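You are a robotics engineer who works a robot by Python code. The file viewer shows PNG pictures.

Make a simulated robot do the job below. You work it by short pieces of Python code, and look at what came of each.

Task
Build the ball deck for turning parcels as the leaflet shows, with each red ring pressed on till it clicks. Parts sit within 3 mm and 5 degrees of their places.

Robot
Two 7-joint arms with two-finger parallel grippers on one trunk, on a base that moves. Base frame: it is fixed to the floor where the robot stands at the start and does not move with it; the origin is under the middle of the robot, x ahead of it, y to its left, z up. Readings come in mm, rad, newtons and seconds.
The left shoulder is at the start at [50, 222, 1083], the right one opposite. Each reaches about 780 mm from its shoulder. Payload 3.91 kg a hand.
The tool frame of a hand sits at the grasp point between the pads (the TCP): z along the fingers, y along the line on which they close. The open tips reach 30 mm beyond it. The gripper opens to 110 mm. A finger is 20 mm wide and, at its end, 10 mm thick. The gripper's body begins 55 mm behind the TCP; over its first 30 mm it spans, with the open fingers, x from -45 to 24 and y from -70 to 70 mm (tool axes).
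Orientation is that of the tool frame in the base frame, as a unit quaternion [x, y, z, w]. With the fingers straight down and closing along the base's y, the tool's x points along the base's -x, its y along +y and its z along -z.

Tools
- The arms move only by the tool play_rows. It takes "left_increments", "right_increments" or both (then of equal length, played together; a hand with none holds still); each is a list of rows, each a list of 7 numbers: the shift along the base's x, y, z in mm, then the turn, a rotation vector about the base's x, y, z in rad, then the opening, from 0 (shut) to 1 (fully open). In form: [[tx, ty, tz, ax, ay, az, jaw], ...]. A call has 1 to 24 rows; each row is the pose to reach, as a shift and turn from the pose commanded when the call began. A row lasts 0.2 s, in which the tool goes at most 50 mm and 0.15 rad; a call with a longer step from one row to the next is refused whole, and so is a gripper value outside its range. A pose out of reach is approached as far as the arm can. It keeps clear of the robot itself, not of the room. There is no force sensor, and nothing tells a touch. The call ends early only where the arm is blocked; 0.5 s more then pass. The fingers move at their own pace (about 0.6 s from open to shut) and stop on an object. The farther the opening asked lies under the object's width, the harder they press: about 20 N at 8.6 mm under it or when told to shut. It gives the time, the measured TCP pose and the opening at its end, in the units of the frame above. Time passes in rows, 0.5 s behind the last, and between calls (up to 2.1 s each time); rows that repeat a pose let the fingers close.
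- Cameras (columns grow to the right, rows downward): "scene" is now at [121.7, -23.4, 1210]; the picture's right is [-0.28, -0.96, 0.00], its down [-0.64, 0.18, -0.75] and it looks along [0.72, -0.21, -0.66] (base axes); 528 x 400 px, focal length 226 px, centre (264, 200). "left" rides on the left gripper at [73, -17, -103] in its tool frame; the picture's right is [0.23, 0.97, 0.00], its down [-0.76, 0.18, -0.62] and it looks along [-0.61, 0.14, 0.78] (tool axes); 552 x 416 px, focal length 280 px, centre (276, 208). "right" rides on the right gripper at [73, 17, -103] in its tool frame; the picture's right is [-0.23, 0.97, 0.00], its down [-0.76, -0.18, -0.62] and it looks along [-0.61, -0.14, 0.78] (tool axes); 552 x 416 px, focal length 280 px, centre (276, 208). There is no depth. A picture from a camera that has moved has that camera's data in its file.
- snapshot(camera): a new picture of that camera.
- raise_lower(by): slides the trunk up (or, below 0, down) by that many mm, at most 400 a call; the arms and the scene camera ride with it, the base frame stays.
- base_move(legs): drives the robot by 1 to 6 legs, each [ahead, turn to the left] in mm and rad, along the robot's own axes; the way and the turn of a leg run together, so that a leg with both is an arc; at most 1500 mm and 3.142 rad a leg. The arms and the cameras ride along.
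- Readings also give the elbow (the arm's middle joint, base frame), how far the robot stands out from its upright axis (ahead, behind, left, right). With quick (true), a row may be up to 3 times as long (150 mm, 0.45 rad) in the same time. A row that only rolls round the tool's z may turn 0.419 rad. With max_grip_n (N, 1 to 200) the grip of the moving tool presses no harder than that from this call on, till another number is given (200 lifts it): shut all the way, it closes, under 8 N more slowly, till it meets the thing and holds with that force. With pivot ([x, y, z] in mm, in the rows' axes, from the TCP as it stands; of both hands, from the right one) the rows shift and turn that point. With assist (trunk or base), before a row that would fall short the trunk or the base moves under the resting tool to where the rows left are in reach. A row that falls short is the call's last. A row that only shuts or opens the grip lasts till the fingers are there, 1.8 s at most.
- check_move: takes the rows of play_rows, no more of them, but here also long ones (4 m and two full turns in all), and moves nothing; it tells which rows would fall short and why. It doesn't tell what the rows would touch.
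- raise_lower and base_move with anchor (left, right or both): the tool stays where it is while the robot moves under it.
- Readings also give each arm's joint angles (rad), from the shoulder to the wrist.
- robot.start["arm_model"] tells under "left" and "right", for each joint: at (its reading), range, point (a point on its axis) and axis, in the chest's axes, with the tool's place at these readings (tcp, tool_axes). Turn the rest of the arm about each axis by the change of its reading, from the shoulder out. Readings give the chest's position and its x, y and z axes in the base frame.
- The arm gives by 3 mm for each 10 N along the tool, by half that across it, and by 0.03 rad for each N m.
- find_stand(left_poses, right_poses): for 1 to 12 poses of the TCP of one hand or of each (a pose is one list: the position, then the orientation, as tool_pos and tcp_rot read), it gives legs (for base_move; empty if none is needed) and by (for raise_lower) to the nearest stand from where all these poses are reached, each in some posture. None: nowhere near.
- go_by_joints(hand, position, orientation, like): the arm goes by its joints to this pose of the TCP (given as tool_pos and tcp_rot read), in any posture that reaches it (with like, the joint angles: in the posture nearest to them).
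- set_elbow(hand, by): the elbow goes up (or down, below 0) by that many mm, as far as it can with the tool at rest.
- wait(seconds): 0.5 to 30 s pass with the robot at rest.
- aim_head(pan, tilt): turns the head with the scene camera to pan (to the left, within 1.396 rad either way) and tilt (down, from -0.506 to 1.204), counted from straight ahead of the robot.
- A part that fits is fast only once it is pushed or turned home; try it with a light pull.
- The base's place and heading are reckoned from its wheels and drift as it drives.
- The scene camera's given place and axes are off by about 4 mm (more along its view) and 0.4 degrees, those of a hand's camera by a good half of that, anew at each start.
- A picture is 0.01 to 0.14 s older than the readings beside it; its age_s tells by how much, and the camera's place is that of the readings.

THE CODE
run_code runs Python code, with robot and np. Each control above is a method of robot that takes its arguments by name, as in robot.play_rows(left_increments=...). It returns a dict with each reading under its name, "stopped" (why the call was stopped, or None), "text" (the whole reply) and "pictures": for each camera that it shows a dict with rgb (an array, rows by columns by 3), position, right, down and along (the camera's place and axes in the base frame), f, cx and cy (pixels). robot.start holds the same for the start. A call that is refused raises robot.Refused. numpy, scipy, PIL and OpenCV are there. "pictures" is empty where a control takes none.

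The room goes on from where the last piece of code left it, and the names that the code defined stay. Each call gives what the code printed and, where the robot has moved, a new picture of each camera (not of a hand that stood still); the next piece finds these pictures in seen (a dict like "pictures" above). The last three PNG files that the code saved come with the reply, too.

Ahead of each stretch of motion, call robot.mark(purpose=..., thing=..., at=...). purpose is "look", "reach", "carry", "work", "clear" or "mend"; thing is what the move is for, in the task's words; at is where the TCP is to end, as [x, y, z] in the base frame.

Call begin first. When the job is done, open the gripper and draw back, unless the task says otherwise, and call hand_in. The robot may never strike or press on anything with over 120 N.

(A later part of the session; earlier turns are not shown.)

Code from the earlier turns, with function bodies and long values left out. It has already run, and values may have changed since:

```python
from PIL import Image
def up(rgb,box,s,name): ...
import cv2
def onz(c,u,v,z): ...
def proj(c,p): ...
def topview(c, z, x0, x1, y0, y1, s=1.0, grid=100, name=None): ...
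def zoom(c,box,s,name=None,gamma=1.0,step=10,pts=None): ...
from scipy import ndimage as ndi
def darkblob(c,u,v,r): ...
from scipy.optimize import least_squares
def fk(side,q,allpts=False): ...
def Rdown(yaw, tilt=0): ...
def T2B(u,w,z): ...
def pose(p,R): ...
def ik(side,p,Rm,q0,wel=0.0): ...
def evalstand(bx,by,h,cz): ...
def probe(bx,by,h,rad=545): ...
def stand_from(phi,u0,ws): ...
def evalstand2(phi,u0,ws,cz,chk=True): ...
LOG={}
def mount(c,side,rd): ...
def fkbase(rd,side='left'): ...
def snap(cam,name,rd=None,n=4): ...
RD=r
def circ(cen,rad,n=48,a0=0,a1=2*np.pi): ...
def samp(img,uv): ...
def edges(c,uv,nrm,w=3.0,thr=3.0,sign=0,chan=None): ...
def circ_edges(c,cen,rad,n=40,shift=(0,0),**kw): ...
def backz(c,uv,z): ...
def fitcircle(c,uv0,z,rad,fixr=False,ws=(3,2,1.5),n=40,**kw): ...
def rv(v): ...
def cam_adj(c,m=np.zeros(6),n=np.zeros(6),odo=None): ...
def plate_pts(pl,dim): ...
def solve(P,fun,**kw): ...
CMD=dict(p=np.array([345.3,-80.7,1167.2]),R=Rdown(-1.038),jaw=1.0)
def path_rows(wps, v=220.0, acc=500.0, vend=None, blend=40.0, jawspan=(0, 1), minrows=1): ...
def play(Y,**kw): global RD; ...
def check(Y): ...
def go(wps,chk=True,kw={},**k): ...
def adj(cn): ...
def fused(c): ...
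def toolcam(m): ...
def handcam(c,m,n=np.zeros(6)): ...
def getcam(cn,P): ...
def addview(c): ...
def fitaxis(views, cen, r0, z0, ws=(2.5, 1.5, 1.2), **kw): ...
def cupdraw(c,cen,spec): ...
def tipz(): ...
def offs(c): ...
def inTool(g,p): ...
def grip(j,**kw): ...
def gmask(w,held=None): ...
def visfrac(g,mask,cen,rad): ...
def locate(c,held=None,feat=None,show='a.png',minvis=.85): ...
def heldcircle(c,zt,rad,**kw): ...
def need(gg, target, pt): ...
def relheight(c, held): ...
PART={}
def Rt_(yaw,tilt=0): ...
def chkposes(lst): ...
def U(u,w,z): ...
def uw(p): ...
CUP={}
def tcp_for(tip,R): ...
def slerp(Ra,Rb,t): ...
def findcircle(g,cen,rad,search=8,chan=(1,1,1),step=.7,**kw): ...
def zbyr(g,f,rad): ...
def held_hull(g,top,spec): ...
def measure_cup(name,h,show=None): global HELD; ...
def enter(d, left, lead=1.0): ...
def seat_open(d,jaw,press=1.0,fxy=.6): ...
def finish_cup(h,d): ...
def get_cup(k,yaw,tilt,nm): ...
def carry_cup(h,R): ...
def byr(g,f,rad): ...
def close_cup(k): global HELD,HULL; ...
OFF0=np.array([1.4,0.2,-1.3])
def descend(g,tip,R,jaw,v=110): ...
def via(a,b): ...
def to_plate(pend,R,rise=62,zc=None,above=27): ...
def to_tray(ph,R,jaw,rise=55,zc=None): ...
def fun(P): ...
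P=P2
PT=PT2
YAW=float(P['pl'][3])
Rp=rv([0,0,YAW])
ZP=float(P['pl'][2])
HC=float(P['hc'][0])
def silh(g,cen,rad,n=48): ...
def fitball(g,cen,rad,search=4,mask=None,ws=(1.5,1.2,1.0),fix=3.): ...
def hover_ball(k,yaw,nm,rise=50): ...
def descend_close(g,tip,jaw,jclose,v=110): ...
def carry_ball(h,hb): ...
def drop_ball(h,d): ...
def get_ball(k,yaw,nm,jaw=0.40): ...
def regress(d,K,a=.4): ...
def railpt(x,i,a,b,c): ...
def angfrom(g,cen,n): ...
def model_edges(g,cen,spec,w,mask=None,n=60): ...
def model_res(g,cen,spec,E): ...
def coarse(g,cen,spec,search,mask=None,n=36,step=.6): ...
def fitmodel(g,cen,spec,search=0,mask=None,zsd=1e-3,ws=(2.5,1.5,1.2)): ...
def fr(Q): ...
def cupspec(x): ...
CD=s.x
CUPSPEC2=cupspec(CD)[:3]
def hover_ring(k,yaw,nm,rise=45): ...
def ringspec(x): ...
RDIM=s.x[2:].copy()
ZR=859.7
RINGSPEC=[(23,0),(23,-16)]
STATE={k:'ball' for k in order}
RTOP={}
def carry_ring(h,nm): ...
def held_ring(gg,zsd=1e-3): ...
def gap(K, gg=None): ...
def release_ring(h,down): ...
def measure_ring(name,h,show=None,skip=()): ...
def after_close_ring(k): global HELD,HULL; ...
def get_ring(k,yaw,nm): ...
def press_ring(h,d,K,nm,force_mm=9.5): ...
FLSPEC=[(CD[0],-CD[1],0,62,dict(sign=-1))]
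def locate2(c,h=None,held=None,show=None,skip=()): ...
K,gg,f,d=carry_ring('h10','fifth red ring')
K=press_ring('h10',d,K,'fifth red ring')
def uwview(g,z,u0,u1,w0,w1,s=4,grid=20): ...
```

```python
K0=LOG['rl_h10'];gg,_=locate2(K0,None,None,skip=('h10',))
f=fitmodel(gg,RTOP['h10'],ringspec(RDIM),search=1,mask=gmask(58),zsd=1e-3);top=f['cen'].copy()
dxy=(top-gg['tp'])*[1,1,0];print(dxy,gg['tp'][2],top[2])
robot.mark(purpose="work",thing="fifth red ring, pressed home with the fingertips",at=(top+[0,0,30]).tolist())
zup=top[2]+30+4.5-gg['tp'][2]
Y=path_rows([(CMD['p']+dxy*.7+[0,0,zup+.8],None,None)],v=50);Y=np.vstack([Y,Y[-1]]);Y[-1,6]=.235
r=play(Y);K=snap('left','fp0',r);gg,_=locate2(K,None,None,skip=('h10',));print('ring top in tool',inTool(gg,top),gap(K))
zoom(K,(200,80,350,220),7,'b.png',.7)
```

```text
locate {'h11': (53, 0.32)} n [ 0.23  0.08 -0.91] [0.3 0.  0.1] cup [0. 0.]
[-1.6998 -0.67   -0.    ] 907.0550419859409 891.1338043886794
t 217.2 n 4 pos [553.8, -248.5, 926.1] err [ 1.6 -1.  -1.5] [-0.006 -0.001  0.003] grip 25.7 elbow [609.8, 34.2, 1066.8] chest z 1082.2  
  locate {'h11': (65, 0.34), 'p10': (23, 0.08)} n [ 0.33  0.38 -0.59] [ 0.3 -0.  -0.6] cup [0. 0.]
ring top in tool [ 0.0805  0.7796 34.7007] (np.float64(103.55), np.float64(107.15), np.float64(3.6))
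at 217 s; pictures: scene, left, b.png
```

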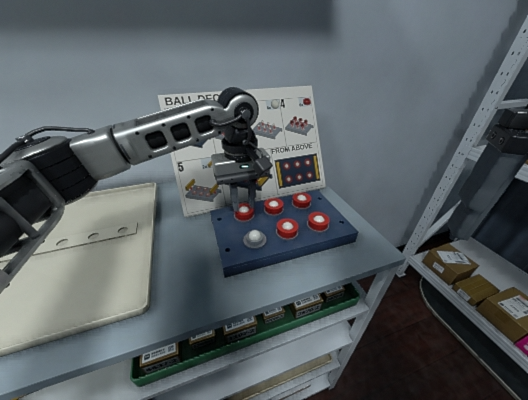

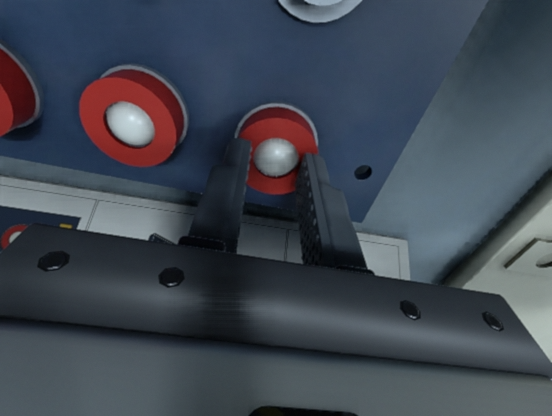

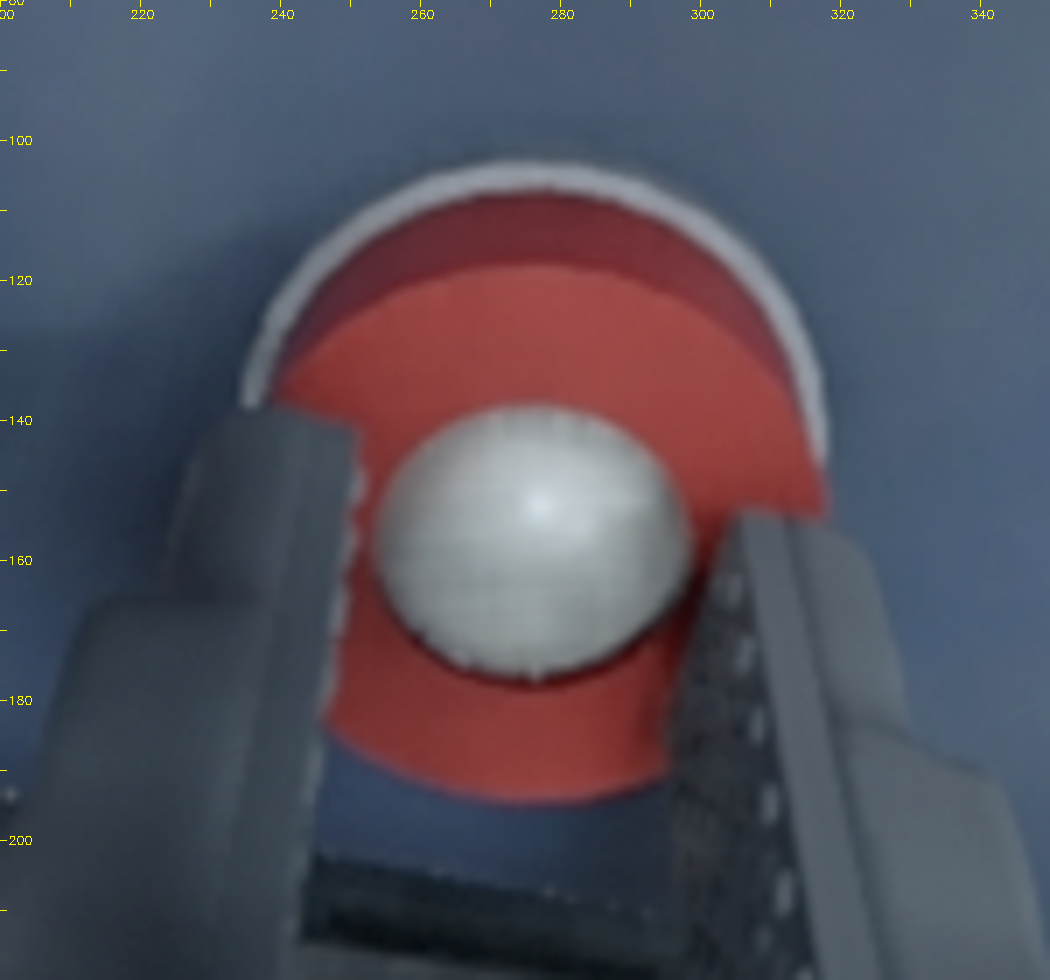

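```python
r=go([(CMD['p']+[.1,.7,-17.7],None,None)],v=25,vend=120)
K=snap('left','fp1',r);gg,_=locate2(K,None,None,skip=('h10',));print('ring top in tool',inTool(gg,top),gap(K),offs(K))
def gapfit(K,top):
    # ring's lower edge against the flange's edge, both fitted as circles on the flange plane
    g=handcam(K,P['lm']);mask=gmask(K['rd']['left_grip_width']+1)
    fr_=fitmodel(g,top,ringspec(RDIM),search=3,mask=mask,zsd=1e-3);c0=fr_['cen']-[0,0,RDIM[2]]
    a=fitmodel(g,c0,[(RDIM[0],0,0,62,dict(sign=1))],mask=mask,ws=(1.5,1.2,1.2));b=fitmodel(g,a['cen'],[(CD[0]-.15,0,0,62,dict(sign=-1))],mask=mask,ws=(1.5,1.2,1.2))
    return (Rp.T@(a['cen']-b['cen']))[:2].round(2),a['n'],b['n']
for n,h in [('rl_h01','h01'),('rl_h12','h12'),('rl_h02','h02'),('rl_h11','h11'),('rl_h10','h10'),('fp0','h10'),('fp1','h10')]: print(n,gapfit(LOG[n],RTOP[h]))
zoom(K,(200,80,350,220),7,'b.png',.7)
```

```text
t 218.2 n 4 pos [552.9, -246.7, 921.9] err [ 0.6  0.1 12. ] [-0.013 -0.006  0.003] grip 25.7 elbow [606.7, 33.8, 1059.6] chest z 1082.4  
  locate {'h11': (66, 0.34), 'p10': (20, 0.09)} n [ 1.03  0.27 -0.36] [ 0.3 -0.   0.4] cup [0. 0.]
ring top in tool [ 0.0043 -0.3939 30.7292] (np.float64(105.55), np.float64(109.2), np.float64(3.65)) [ 0.8665  0.2918 12.3664]
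rl_h01 (array([0.07, 0.01]), 20, 20)
rl_h12 (array([ 0.05, -0.01]), 20, 20)
rl_h02 (array([ 0.05, -0.01]), 20, 20)
rl_h11 (array([ 0.06, -0.03]), 20, 20)
rl_h10 (array([ 0.05, -0.02]), 20, 20)
fp0 (array([ 0.06, -0.01]), 20, 20)
fp1 (array([0.03, 0.  ]), 21, 21)
at 218 s; pictures: scene, left, b.png
```

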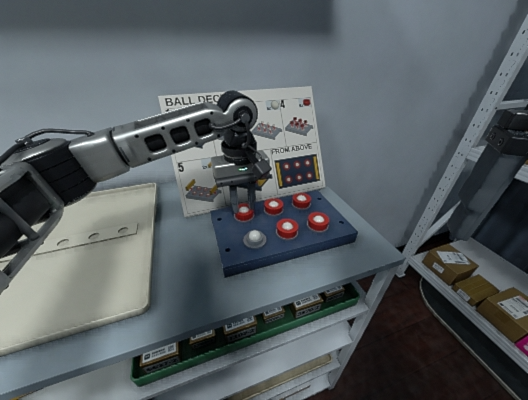

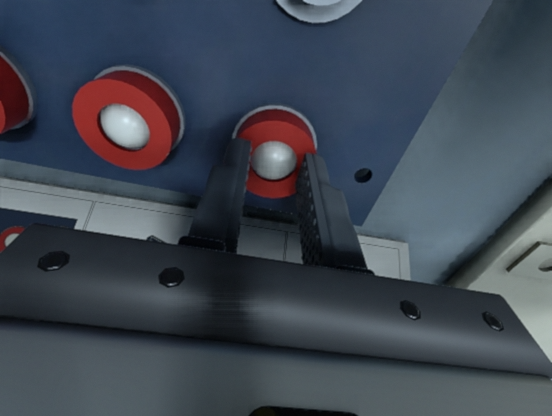

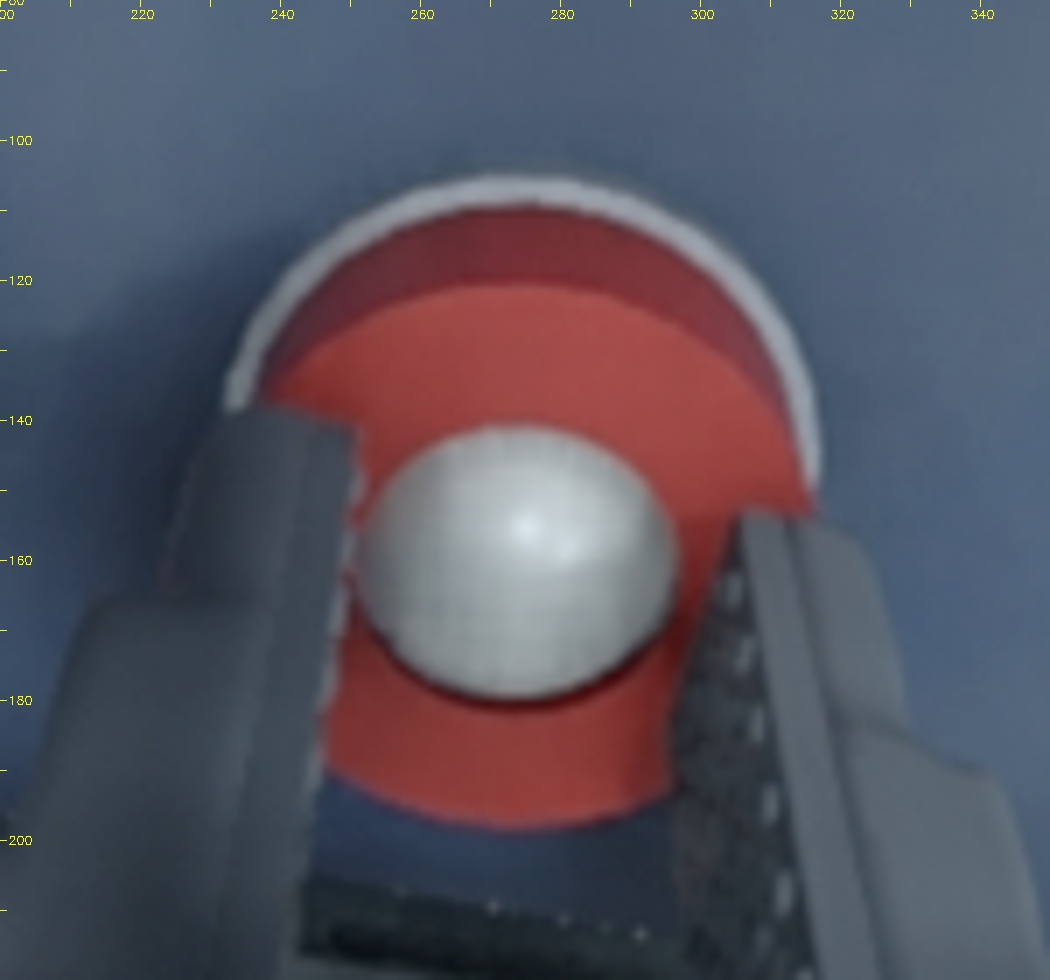

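```python
PART['r4']=U(553.5,686.5,ZR)
R=Rt_(YAW+np.radians(42));tcp=PART['r4']+[0,0,25]
robot.mark(purpose="reach",thing="sixth red ring",at=tcp.tolist())
r=to_tray(tcp+[0,0,58]-OFF0,R,0.48,rise=48)
K=snap('left','a_r4',r);g=handcam(K,P['lm']);f=fitmodel(g,PART['r4'],ringspec(RDIM),search=8,mask=gmask(r['left_grip_width']),zsd=3)
print(offs(K).round(1),uw(f['cen']).round(1),f['n'],f['N'],round(f['med'],2),r['left_joint angles'])
zoom(K,(120,40,420,260),4,'a.png',.8,step=20)
Image.fromarray(uwview(g,857,490,630,620,760,s=6)).save('b.png')
```

```text
t 222.9 n 20 pos [764.7, 438.5, 944.0] err [ 1.5 -0.7  0. ] [-0.004  0.001 -0.004] grip 52.8 elbow [476.6, 408.9, 1111.9] chest z 1081.1  
[ 1.4 -0.9  0.1] [551.1 685.5 862.4] 93 99 0.28 [1.408, 2.178, -1.393, 1.1, -1.506, 1.655, -2.81]
at 223 s; pictures: scene, left, a.png, b.png
```

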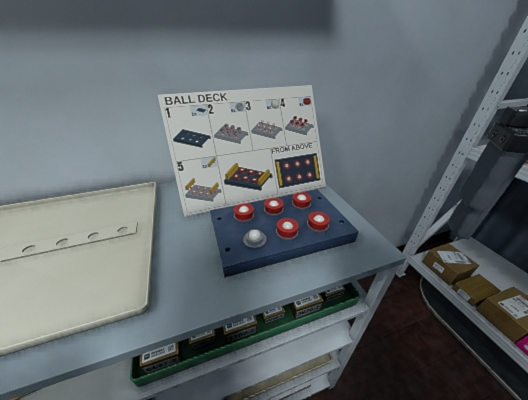

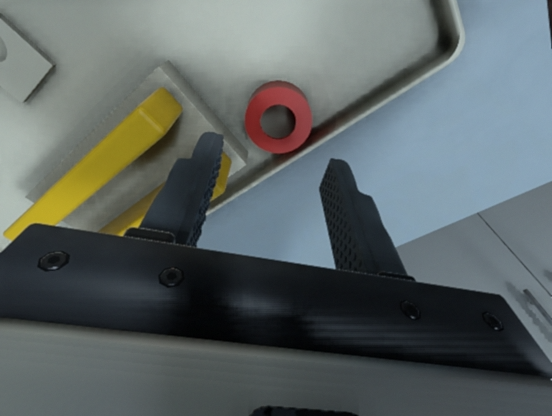

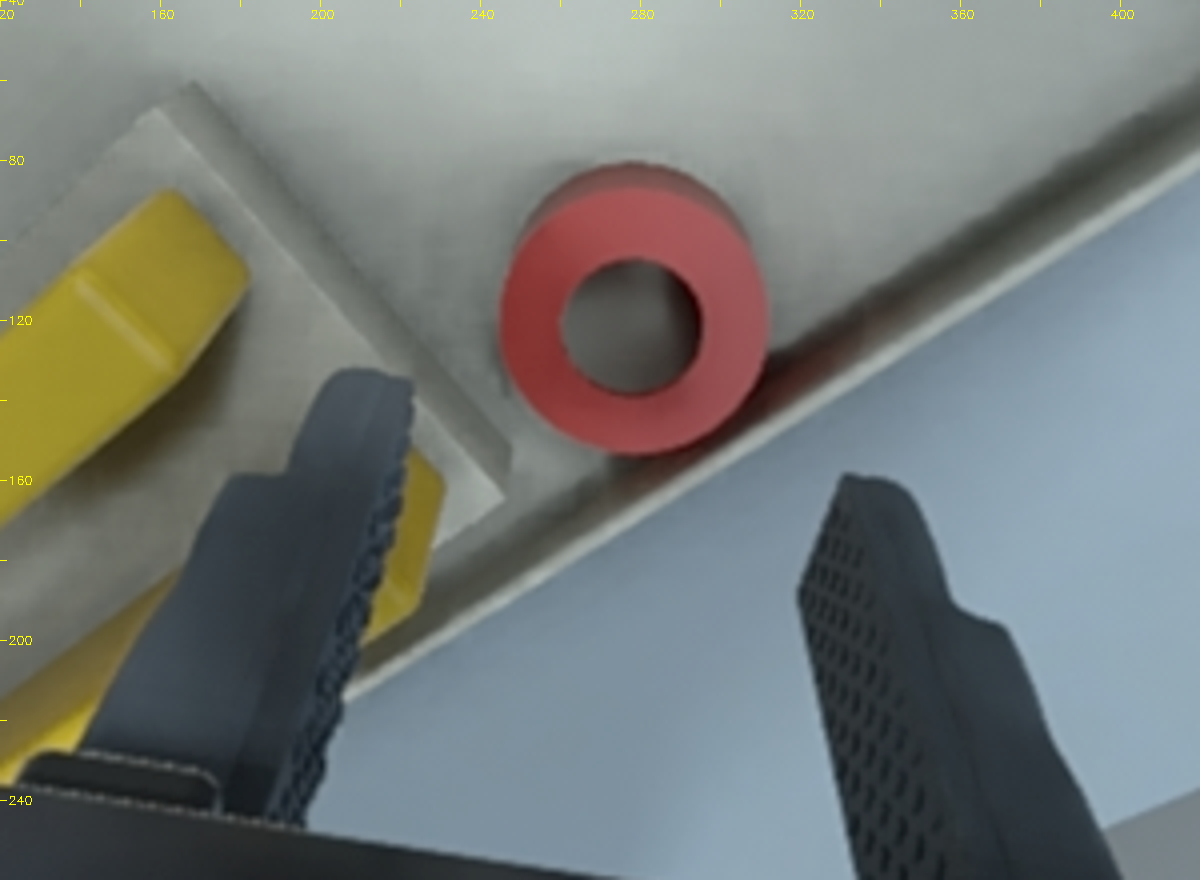

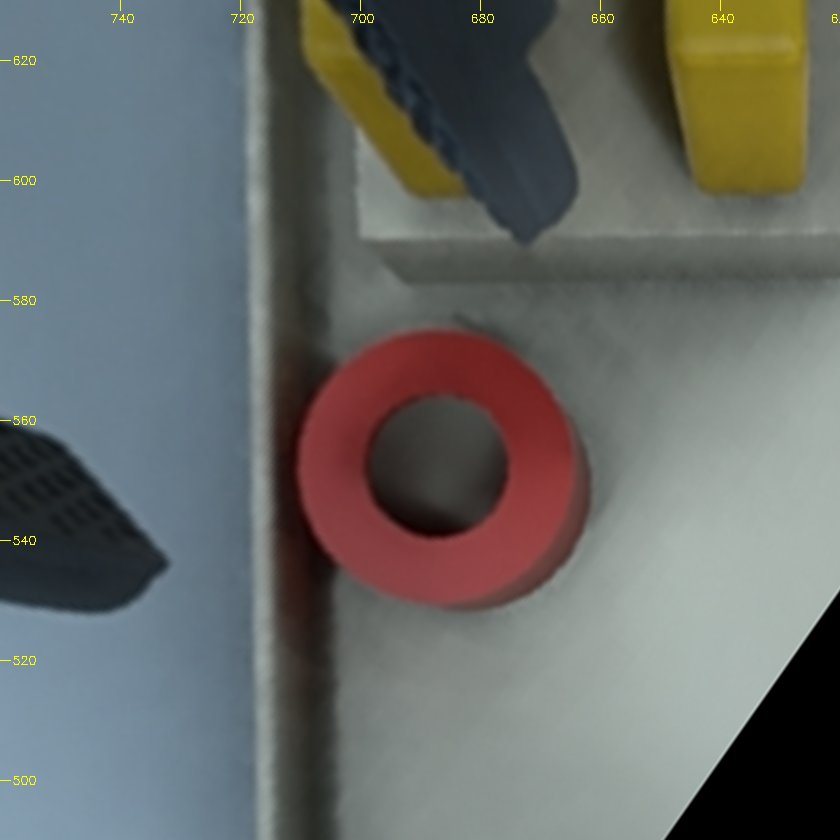

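```python
def wprof(g,z,u0,u1,ws):
    uu=np.arange(u0,u1,1.);Pn=np.stack(np.meshgrid(uu,ws,indexing='ij')+(np.full((len(uu),len(ws)),z),),-1) if False else np.stack([*np.meshgrid(uu,ws,indexing='ij'),np.full((len(uu),len(ws)),z)],-1)
    return samp(g['img'],proj(g,Pn@Rp.T)).mean(0)
ws=np.arange(695,725,.1)
for n in('a_r4','a_cC','cl_cC','b_cC'):
    gq=handcam(LOG[n],P['lm']);pr=wprof(gq,857.,478,492,ws);d=ndi.gaussian_filter1d(pr,5,axis=0,order=1)*10
    print(n,'cam',uw(gq['position']).round(0),'outer',ws[np.argmax(d[:,2]-d[:,0])].round(1),'inner top',ws[np.argmax(d[:,0]*(ws>706))].round(1),'floor',ws[np.argmin(d[:,0]*(ws<712))].round(1))
f=fitmodel(g,np.r_[f['cen'][:2],ZR],ringspec(RDIM),search=3,zsd=1e-3);print('ring',uw(f['cen']),f['med'])
for n in('a_r3','cl_cC','a_cC'):
    gq=handcam(LOG[n],P['lm']);f2=fitmodel(gq,f['cen'],ringspec(RDIM),search=4,mask=gmask(gq['rd']['left_grip_width']));print(n,uw(f2['cen']),f2['n'],f2['med'])
print('holder top corners',uw(onz(g,246,164,865)),uw(onz(g,159.5,67.5,865)),'foot',uw(onz(g,248,152,844.3)),uw(onz(g,168,60.5,844.3)))
print('rail feet',uw(onz(g,163,86.5,865)),uw(onz(g,183,108,865)),uw(onz(g,231.5,160,865)),'tops',uw(onz(g,138.5,108.5,902)),uw(onz(g,164,134,902)),uw(onz(g,224.5,193,902)))
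```

```text
a_r4 cam [ 512.  627. 1043.] outer 717.1 inner top 714.2 floor 703.7
a_cC cam [ 454.  582. 1038.] outer 717.0 inner top 714.3 floor 700.2
cl_cC cam [454. 581. 995.] outer 717.7 inner top 715.5 floor 698.7
b_cC cam [454. 581. 995.] outer 718.1 inner top 715.8 floor 699.0
ring [551.6352 686.1943 859.7   ] 0.30239486668028576
a_r3 [552.9423 686.2131 859.7   ] 60 0.184812894594034
cl_cC [552.1564 686.4108 859.7   ] 29 0.15470074699903721
a_cC [544.78   677.3141 859.7   ] 2 2.0595934047063608e-14
holder top corners [586.8299 696.2646 865.    ] [587.9344 618.3568 865.    ] foot [587.6685 696.9986 844.3   ] [589.2058 617.7307 844.3   ]
rail feet [594.3903 626.5443 865.    ] [594.1038 642.4258 865.    ] [593.211  687.8499 865.    ] tops [595.2548 626.6455 902.    ] [595.2703 642.9979 902.    ] [594.5651 689.9406 902.    ]
at 223 s; pictures: none, as the robot has not moved
```

```python
PART['r4']=U(552,686.2,ZR)
al_=np.radians(58);R=Rt_(YAW+al_);sft=R.apply([5.3,0,0]);print(uw(sft))
tip=PART['r4']+sft+[0,0,9.5]
d=tip+[0,0,30]-g['tp'];o=g['tp']-CMD['p'];pe=CMD['p']+d+.6*(o-OFF0)
r=go([(pe+[0,0,22],R,0.447),(pe,R,0.447)],v=90,vend=120,blend=12)
K=snap('left','b_r4',r);g=handcam(K,P['lm']);f=fitmodel(g,PART['r4'],ringspec(RDIM),search=4,mask=gmask(r['left_grip_width']),zsd=1e-3)
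print(offs(K).round(1),uw(f['cen']).round(1),f['n'],round(f['med'],2),'ring in tool',inTool(g,f['cen']).round(1))
def foot(g,w,z): return np.array([g['tp']+g['tR']@[x,sy*(w/2+.9+y),0]-[0,0,g['tp'][2]-z] for sy in(-1,1) for x,y in[(-10,0),(10,0),(10,10),(-10,10)]])
print(np.array([uw(p) for p in foot(g,r['left_grip_width'],860)]).round(1)[:,:2].tolist())
zoom(K,(160,70,400,250),5,'a.png',.8,step=20,pts=np.vstack([proj(g,foot(g,r['left_grip_width'],865)[:4]),proj(g,foot(g,r['left_grip_width'],858)[4:])]))
```

```text
[-2.8086 -4.4947  0.    ]
t 225.0 n 8 pos [759.1, 437.0, 898.6] err [ 1.7  0.3 -1.3] [-0.004 -0.001  0.003] grip 49.8 elbow [469.8, 417.8, 1093.9] chest z 1084.5  
[ 1.6  1.1 -2.1] [551.7 686.4 859.7] 83 0.21 ring in tool [-4.5 -0.5 38.1]
[[576.0, 677.9], [565.5, 660.9], [574.0, 655.7], [584.5, 672.7], [532.2, 705.1], [521.6, 688.1], [513.1, 693.4], [523.7, 710.4]]
at 225 s; pictures: scene, left, a.png
```

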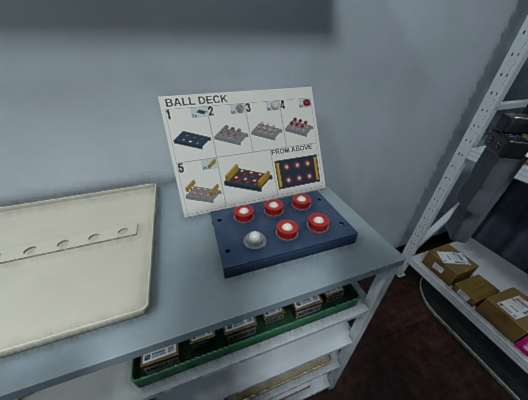

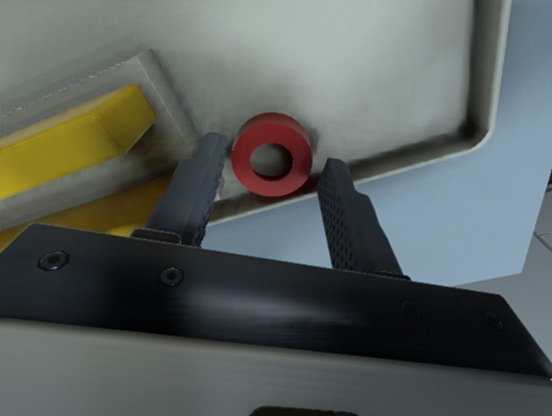

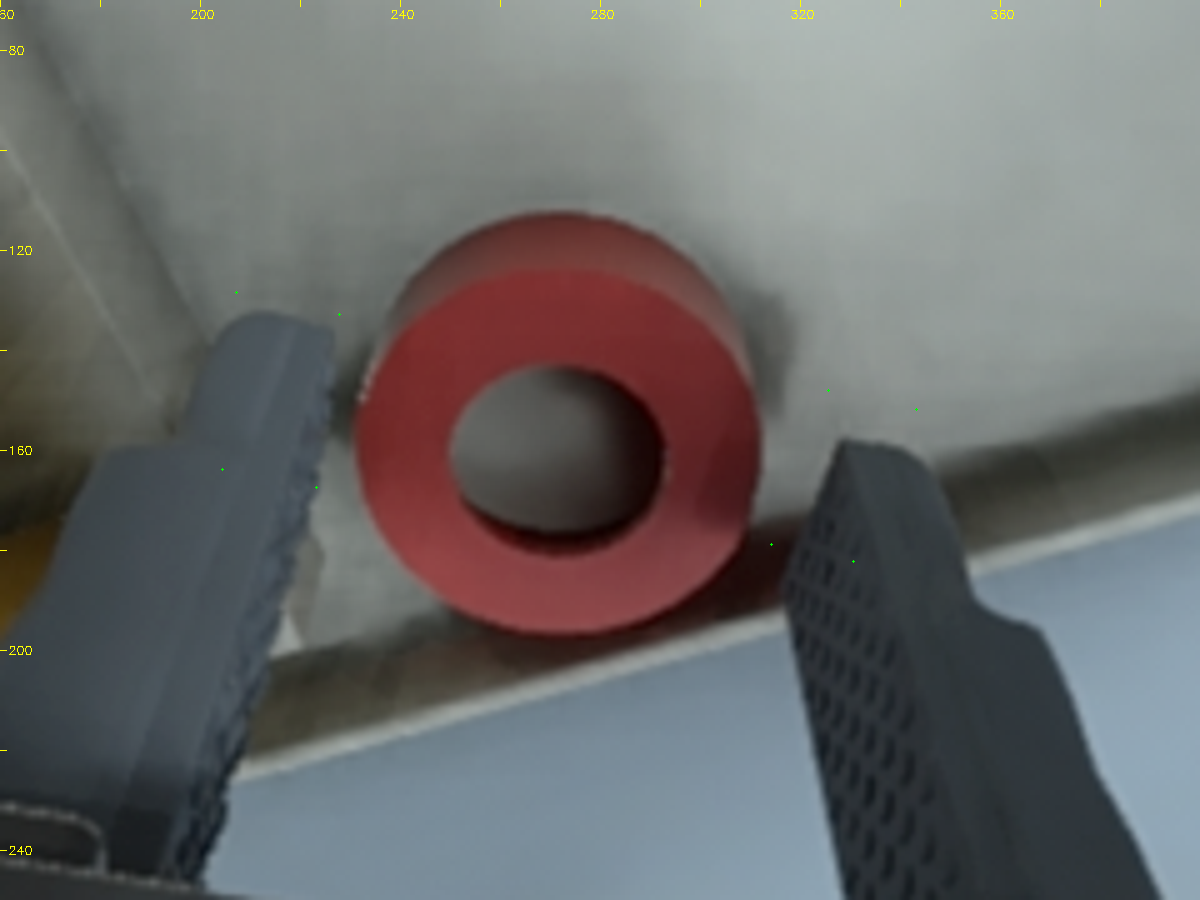

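```python
PART['r4']=f['cen']
dl=g['tR']@[1.0,-.4,0]*[1,1,0]
r=go([(CMD['p']+dl+[0,0,-2],None,None),(CMD['p']+dl+[0,0,-16.6],None,None)],v=28,blend=1.5,acc=150)
K=snap('left','c_r4',r);g=handcam(K,P['lm']);f=fitmodel(g,PART['r4'],ringspec(RDIM),search=3,mask=gmask(r['left_grip_width']),zsd=1e-3)
print(offs(K).round(1),uw(f['cen']).round(1),f['n'],round(f['med'],2),'ring in tool',inTool(g,f['cen']).round(1))
assert offs(K)[2]<1 and inTool(g,f['cen'])[2]<23.5
grip(0.0)
K=snap('left','cl_r4',RD);g=handcam(K,P['lm']);f=fitmodel(g,PART['r4'],ringspec(RDIM),search=4,mask=gmask(RD['left_grip_width']+2),zsd=.4)
HELD=inTool(g,f['cen']);HULL=held_hull(g,f['cen'],RINGSPEC);print('  held',HELD.round(2),uw(f['cen']).round(1),f['n'],f['N'],round(f['med'],2))
zoom(K,(160,90,400,250),5,'a.png',.8,step=20,pts=f['e'])
```

```text
t 226.1 n 4 pos [758.9, 435.2, 881.6] err [ 2.  -0.6 -1.7] [-0.004 -0.001  0.003] grip 49.8 elbow [469.9, 418.3, 1086.1] chest z 1084.5  
[ 1.9  0.2 -1.2] [551.9 686.1 859.7] 81 0.24 ring in tool [-5.6  0.4 22.4]
t 227.1 n 1 pos [758.9, 435.2, 881.7] err [ 2.  -0.6 -1.6] [-0.004 -0.001  0.003] grip 38.8 elbow [469.9, 418.3, 1086.1] chest z 1084.5  
  held [-4.91 -0.31 20.9 ] [552.1 685.1 861.3] 87 87 0.27
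at 227 s; pictures: scene, left, a.png
```

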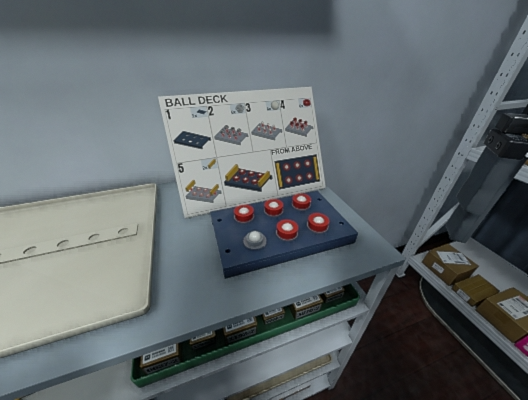

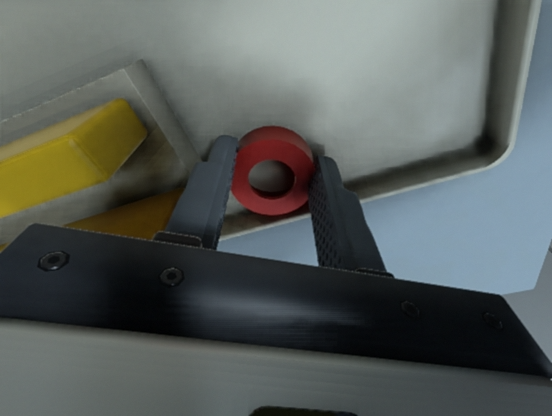

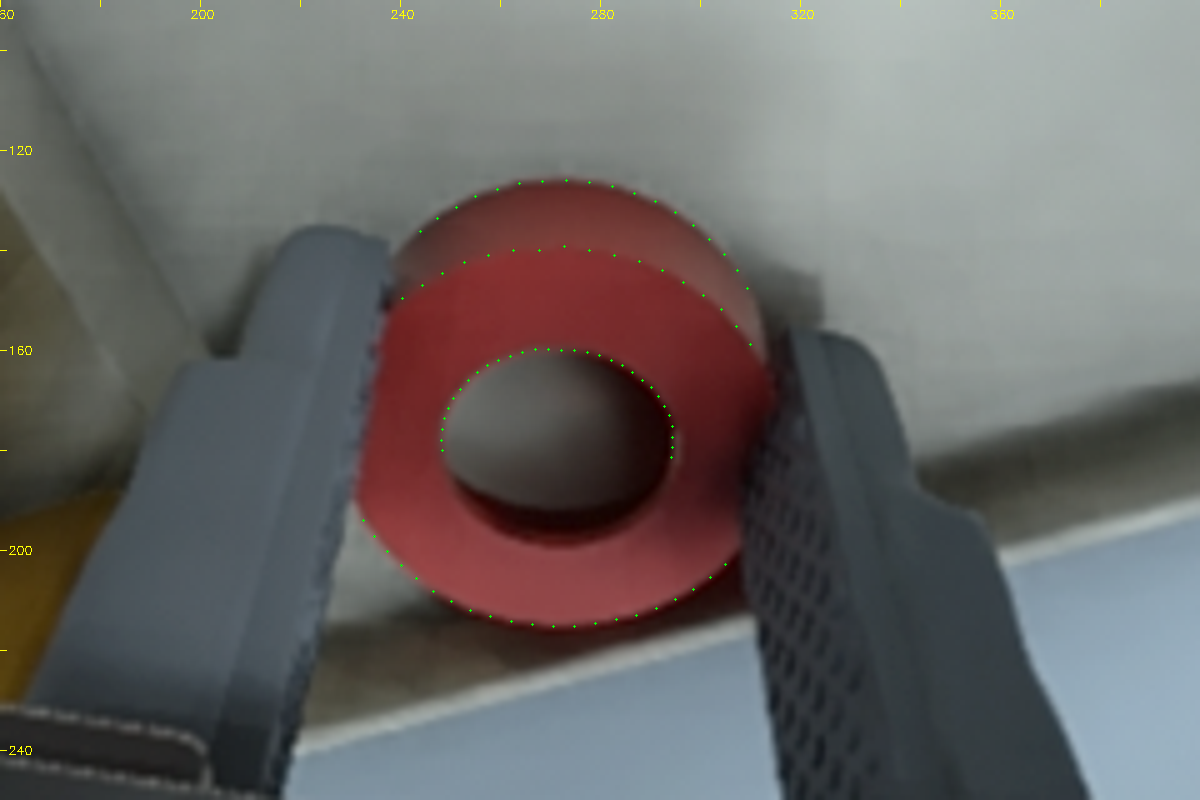

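```python
HELD=np.array([-5.25,-.25,21.6])
h='h00';R=Rt_(YAW);pend=CUP[h]+[0,0,6.5+RDIM[2]]-R.apply(HELD)
robot.mark(purpose="carry",thing="sixth red ring",at=(pend-[0,0,16.5]).tolist())
pend=pend-[1.6,.4,-1.1];p=CMD['p'].copy();zc=p[2]+80
r=go([([p[0],p[1],zc],None,None),(U(545,262,zc),slerp(CMD['R'],R,.6),None),([pend[0],pend[1],zc-5],R,None),(pend,R,None)],blend=[28,150,30],v=235,vend=220)
K,gg,f,d=measure_ring('hr_h00',h,'a.png')
zoom(K,(200,80,350,230),7,'b.png',.7,pts=f['e'])
```

```text
t 231.7 n 21 pos [469.3, -215.2, 927.9] err [ 1.3 -0.2 -1.7] [0.002 0.002 0.003] grip 38.8 elbow [607.8, 33.8, 1078.8] chest z 1084.8  
  locate {'h00': (25, 0.07), 'h01': (62, 0.36), 'p00': (30, 0.15)} n [-0.08 -0.87 -0.91] [ 0.2  0.  -1.2] cup [-0.06 -0.09]
  ring in tool [-5.12 -0.19 21.6 ] 0.26 to seat [  0.23   1.4  -14.53] offs [ 1.5 -0.4 -1.2] gap 111.5 123.7 12.2
at 232 s; pictures: scene, left, a.png, b.png
```

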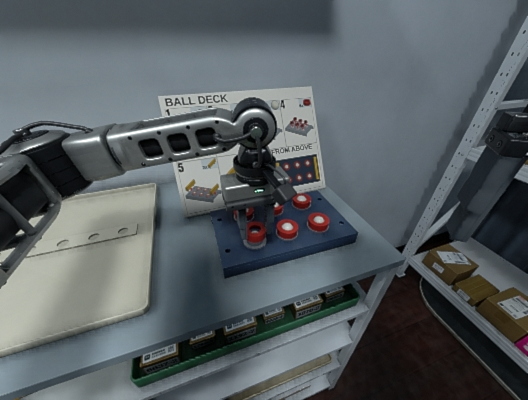

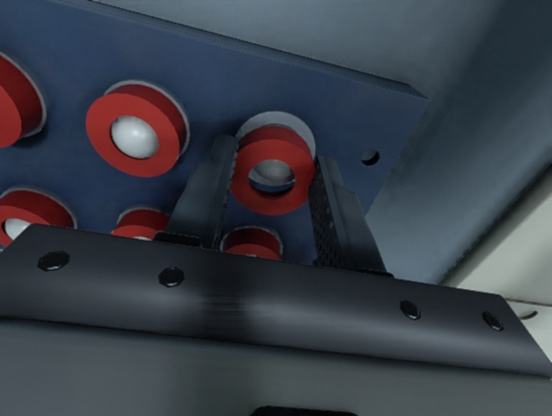

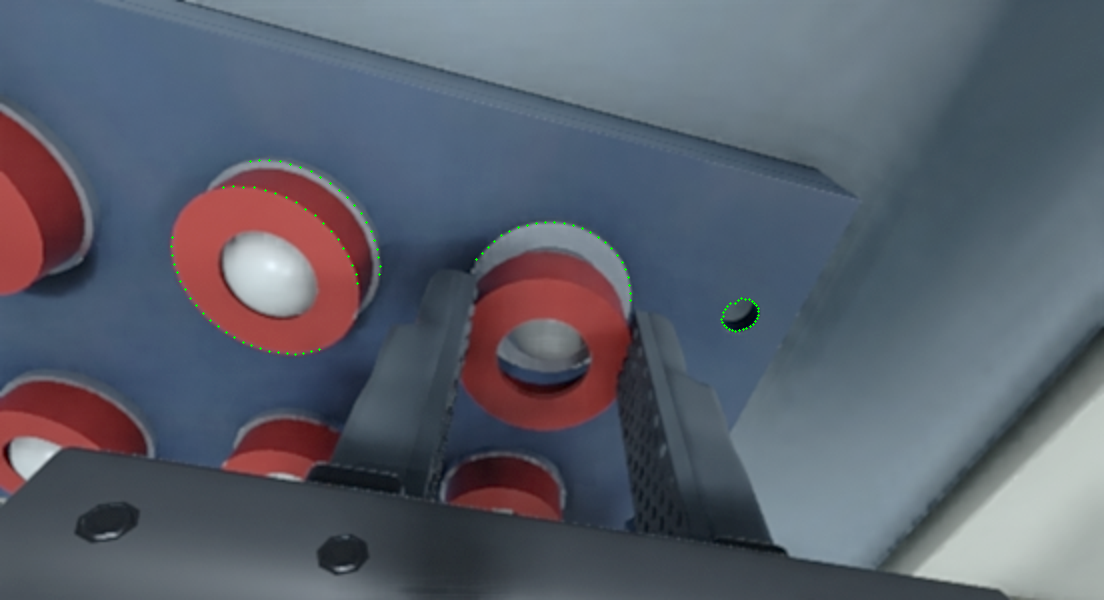

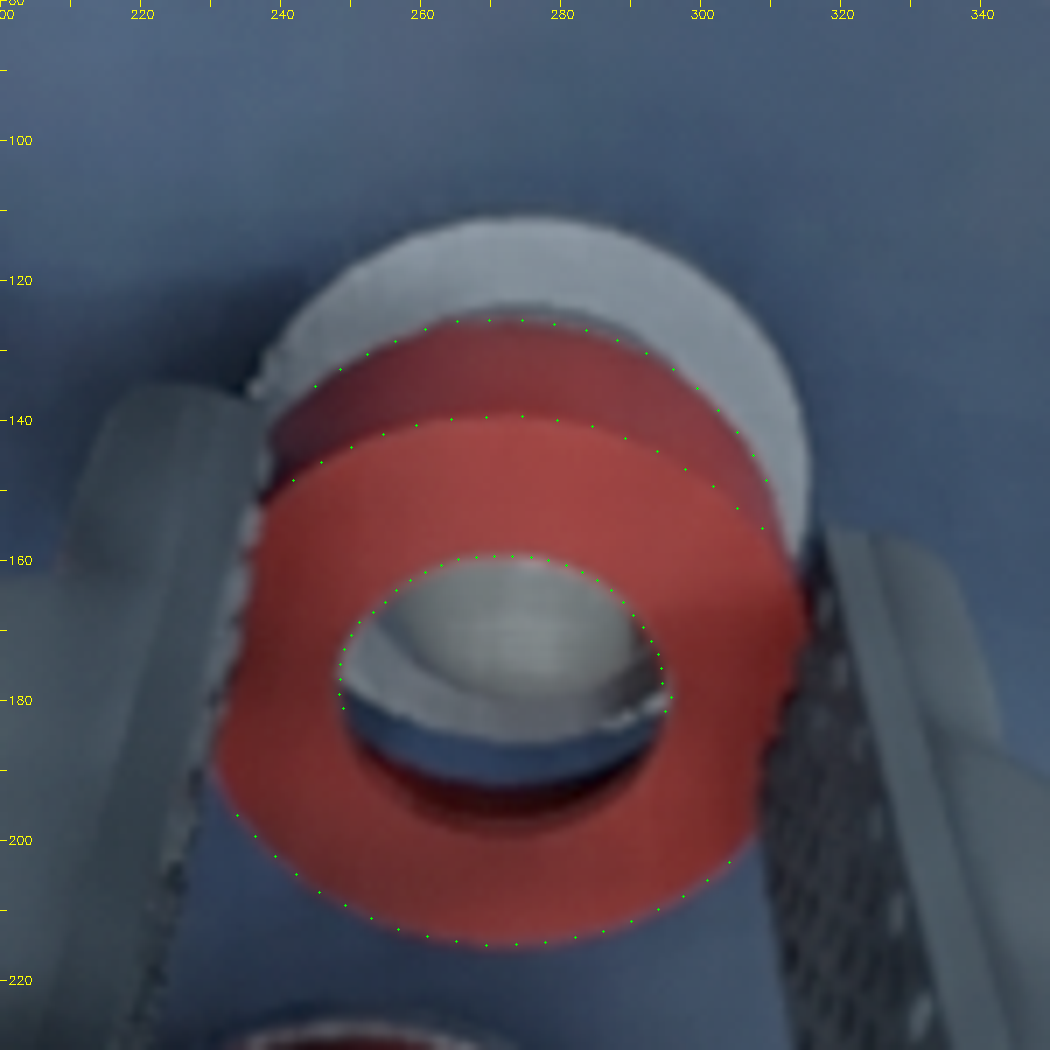

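```python
nm='sixth red ring'
enter(regress(d,K,.25),4.5,lead=2.5)
K,gg,f,d=measure_ring('re_'+h,h)
assert -7<d[2]<-1 and np.hypot(*d[:2])<1.8 and offs(K)[2]<1.5,'not on the boss'
robot.mark(purpose="work",thing=nm+", pressed on till it clicks",at=(gg['tp']+d).tolist())
go([(CMD['p']+[.6*d[0],.6*d[1],d[2]-10],None,None)],v=24,vend=120)
K1,gg1,f1,d1=measure_ring('rp_'+h,h);print(gapfit(K1,f1['cen']))
up=offs(K1)[2]+1.5+4.4
robot.mark(purpose="work",thing=nm+", tried with a light pull",at=(gg1['tp']+[0,0,4]).tolist())
go([(CMD['p']+[0,0,up],None,None)],v=35)
K2,gg2,f2,d2=measure_ring('ru_'+h,h);rise=gg2['tp'][2]-gg1['tp'][2];print(gapfit(K2,f2['cen']),'rise',rise)
Image.fromarray(np.hstack([zoom(K1,(220,100,330,225),5,gamma=.7),zoom(K2,(220,100,330,225),5,gamma=.7)])).save('b.png')
```

```text
t 232.8 n 3 pos [471.3, -212.2, 919.2] err [ 3.   1.6 -0.4] [ 0.004 -0.001  0.003] grip 38.8 elbow [608.6, 38.1, 1071.6] chest z 1084.8  
  locate {'h00': (17, 0.08), 'h01': (64, 0.39), 'p00': (30, 0.21)} n [-0.04 -0.12 -0.7 ] [ 0.5 -0.  -1.5] cup [0.42 0.46]
  ring in tool [-5.14 -0.21 21.6 ] 0.21 to seat [-0.94 -1.89 -5.29] offs [ 2.8  1.5 -0.6] gap 116.95 126.15 9.2
Traceback (most recent call last):
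  File "code89", line 5, in <module>
    assert -7<d[2]<-1 and np.hypot(*d[:2])<1.8 and offs(K)[2]<1.5,'not on the boss'
           ^^^^^^^^^^^^^^^^^^^^^^^^^^^^^^^^^^^^^^^^^^^^^^^^^^^^^^
AssertionError: not on the boss
at 233 s; pictures: scene, left
```

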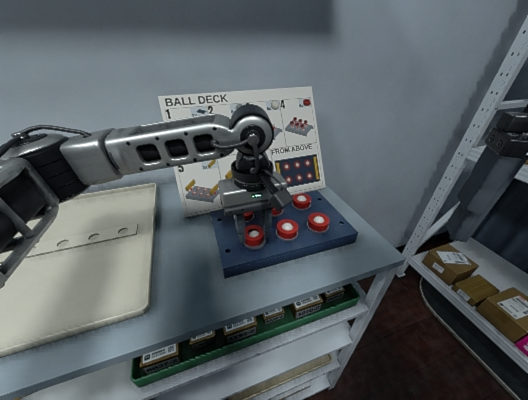

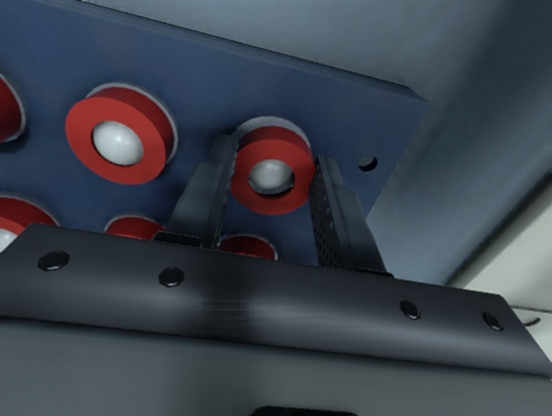

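```python
robot.mark(purpose="work",thing=nm+", pressed on till it clicks",at=(gg['tp']+d).tolist())
p=CMD['p'].copy();go([(p+[.9*d[0],.9*d[1],-1],None,None),(p+[.9*d[0],.9*d[1],d[2]-10],None,None)],v=22,vend=120,blend=1)
K1,gg1,f1,d1=measure_ring('rp_'+h,h);print(gapfit(K1,f1['cen']))
up=offs(K1)[2]+1.5+4.4
robot.mark(purpose="work",thing=nm+", tried with a light pull",at=(gg1['tp']+[0,0,4]).tolist())
go([(CMD['p']+[0,0,up],None,None)],v=35)
K2,gg2,f2,d2=measure_ring('ru_'+h,h);rise=gg2['tp'][2]-gg1['tp'][2];print(gapfit(K2,f2['cen']),'rise',rise)
Image.fromarray(np.hstack([zoom(K1,(220,100,330,225),5,gamma=.7),zoom(K2,(220,100,330,225),5,gamma=.7)])).save('b.png')
```

```text
t 233.9 n 4 pos [468.1, -214.7, 913.6] err [0.7 0.8 9.3] [ 0.003 -0.007  0.006] grip 38.8 elbow [609.7, 36.0, 1065.2] chest z 1084.1  
  locate {'h01': (62, 0.32), 'p00': (26, 0.22)} n [ 0.63  0.03 -0.91] [ 0.4 -0.  -2.6] cup [0. 0.]
  ring in tool [-5.69  0.   21.6 ] 0.28 to seat [-0.29 -0.33  0.4 ] offs [1.2 1.  9.2] gap 122.0 126.55 4.55
(array([ 0.07, -0.08]), 17, 17)
t 234.7 n 3 pos [469.5, -214.4, 917.5] err [ 2.1  1.1 -1.9] [0.004 0.001 0.003] grip 38.8 elbow [610.9, 33.8, 1068.0] chest z 1083.4  
  locate {'h00': (3, 0.09), 'h01': (62, 0.41), 'p00': (26, 0.13)} n [ 0.44  0.23 -0.49] [ 0.6 -0.1 -1.9] cup [0.96 0.46]
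  ring in tool [-5.71 -0.01 21.6 ] 0.23 to seat [ 0.52 -0.18 -4.33] offs [ 1.7  1.1 -1.6] gap 122.0 126.55 4.55
(array([ 0.05, -0.05]), 17, 17) rise 4.770199380283998
at 235 s; pictures: scene, b.png
```

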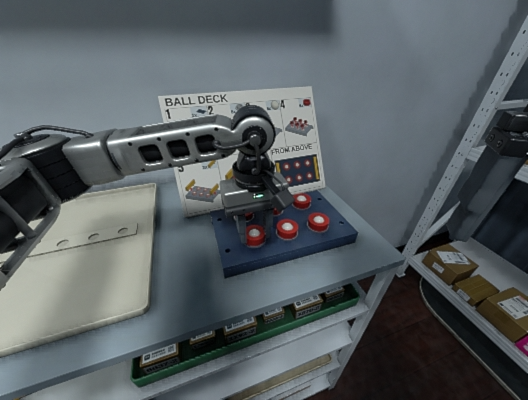

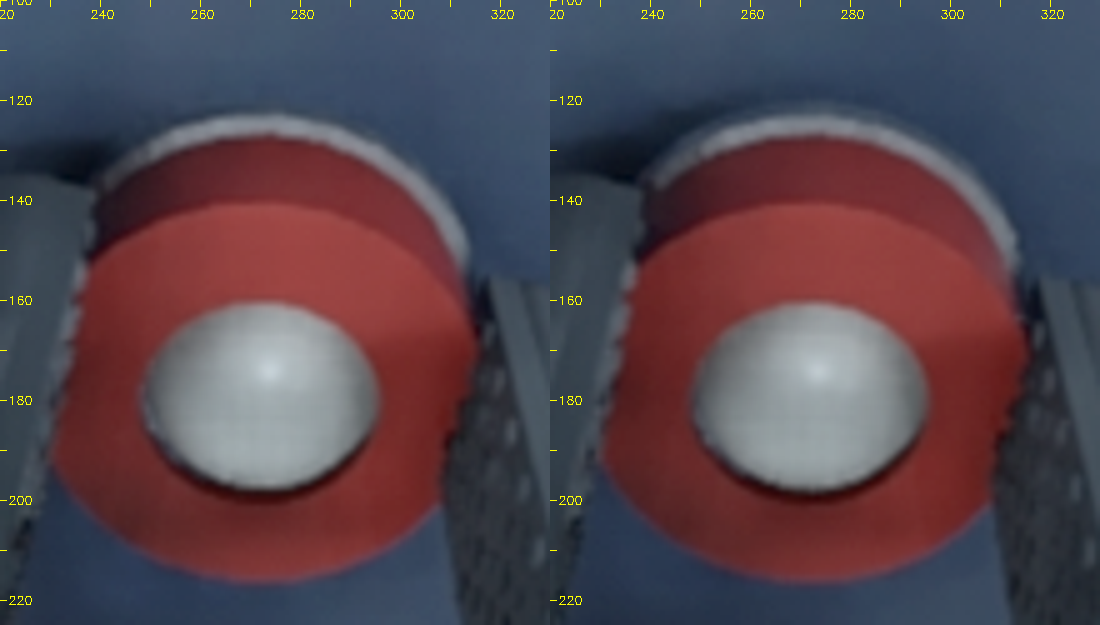

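```python
K=release_ring('h00',rise+1.0);print(gapfit(K,RTOP['h00']))
RR=Rt_(YAW+np.pi,-22);print('tool z in uw',uw(RR.apply([0,0,1])),'cam',uw(RR.apply([70.7,-15.7,-98.3])))
PC=uw(P['pl'][:3]);print('plate centre',PC)
def rowsto(lst,R0=None):
    rows=[]
    for p,R in lst:
        v=(R*CMD['R'].inv()).as_rotvec()
        if v[2]<-1: v=v-2*np.pi*v/np.linalg.norm(v)
        rows.append([*(np.array(p)-CMD['p']),*v,.3])
    return np.array(rows,float)
Rm=Rt_(YAW+np.pi/2,-10)
seq=[(CMD['p']+[0,0,60],CMD['R']),(U(560,300,975),Rm),(tcp_for(U(668,634.6,945),RR),RR),(tcp_for(U(668,634.6,878),RR),RR),(tcp_for(U(668,634.6,945),RR),RR),(U(580,262,975),RR),(tcp_for(U(PC[0],PC[1]-133,945),RR),RR),(tcp_for(U(PC[0],PC[1]-133,880),RR),RR),(tcp_for(U(PC[0],PC[1]-133,945),RR),RR),(U(580,262,975),RR),(tcp_for(U(668,680.3,945),RR),RR),(tcp_for(U(668,680.3,878),RR),RR),(tcp_for(U(668,680.3,945),RR),RR),(U(580,262,975),RR),(tcp_for(U(PC[0],PC[1]+133,945),RR),RR),(tcp_for(U(PC[0],PC[1]+133,880),RR),RR)]
check(rowsto(seq))
Rc=np.array(RD['chest axes']).T;cp=np.array(RD['chest position']);q=np.array(RD['left_joint angles'])
for p,R in seq:
    q,e,pts=ik('left',Rc.T@(p-cp),Rc.T@R.as_matrix(),q,0.002);print(uw(p).round(0),q.round(2),round(e,1),'d',round(np.linalg.norm(pts[5]-pts[1])))
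```

```text
t 235.6 n 3 pos [467.4, -215.3, 912.3] err [-0.   0.2 -1.4] [-0.001  0.004  0.001] grip 58.6 elbow [610.6, 36.6, 1065.3] chest z 1083.6  
  locate {'h01': (46, 0.28)} n [ 0.49  0.21 -0.32] [0.2 0.  0.2] cup [0. 0.]
  ring top h00 [-0.9   0.05 19.95] 0.26 (np.float64(122.0), np.float64(126.8), np.float64(4.8))
(array([ 0.08, -0.06]), 20, 20)
tool z in uw [ 0.3746 -0.     -0.9272] cam [ 28.7281  15.7    117.6269]
plate centre [ 563.166  -104.5696  871.1827]
every row is in reach
[514. -32. 974.] [ 1.66  0.69 -1.42  1.79 -1.45  1.75 -1.36] 0.0 d 397
[560. 300. 975.] [ 1.67  1.91 -1.35  2.12 -1.32  1.71 -0.65] 0.0 d 320
[657. 635. 973.] [ 1.73  2.09 -1.36  1.23 -1.69  1.5  -0.22] 0.0 d 501
[657. 635. 906.] [ 1.72  2.14 -1.59  1.26 -1.6   1.27 -0.22] 0.0 d 497
[657. 635. 973.] [ 1.57  2.11 -1.34  1.23 -1.57  1.42 -0.21] 0.0 d 501
[580. 262. 975.] [ 1.48  1.81 -1.2   2.36 -1.72  1.62  1.2 ] 0.0 d 260
[ 552. -238.  973.] [ 1.67 -0.07 -1.5   0.84 -1.93  1.68  1.54] 0.0 d 551
[ 552. -238.  908.] [ 1.58 -0.05 -1.58  0.88 -1.94  1.58  1.6 ] 0.0 d 547
[ 552. -238.  973.] [ 1.67 -0.07 -1.5   0.84 -1.93  1.68  1.54] 0.0 d 551
[580. 262. 975.] [ 1.76  1.79 -1.44  2.36 -1.74  1.68  1.19] 0.0 d 260
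[657. 680. 973.] [ 1.68  2.03 -1.3   0.98 -1.67  1.49 -0.41] 0.0 d 536
[657. 680. 906.] [ 1.69  2.07 -1.58  1.01 -1.52  1.27 -0.41] 0.0 d 532
[657. 680. 973.] [ 1.41  2.06 -1.31  0.98 -1.43  1.36 -0.41] 0.0 d 536
[580. 262. 975.] [ 1.39  1.81 -1.12  2.36 -1.71  1.6   1.21] 0.0 d 260
[552.  28. 973.] [ 1.67  0.88 -1.45  2.09 -1.79  1.82  1.82] 0.0 d 329
[552.  28. 908.] [ 1.6   0.89 -1.6   2.11 -1.93  1.67  1.87] 0.0 d 323
at 236 s; pictures: scene, left
```

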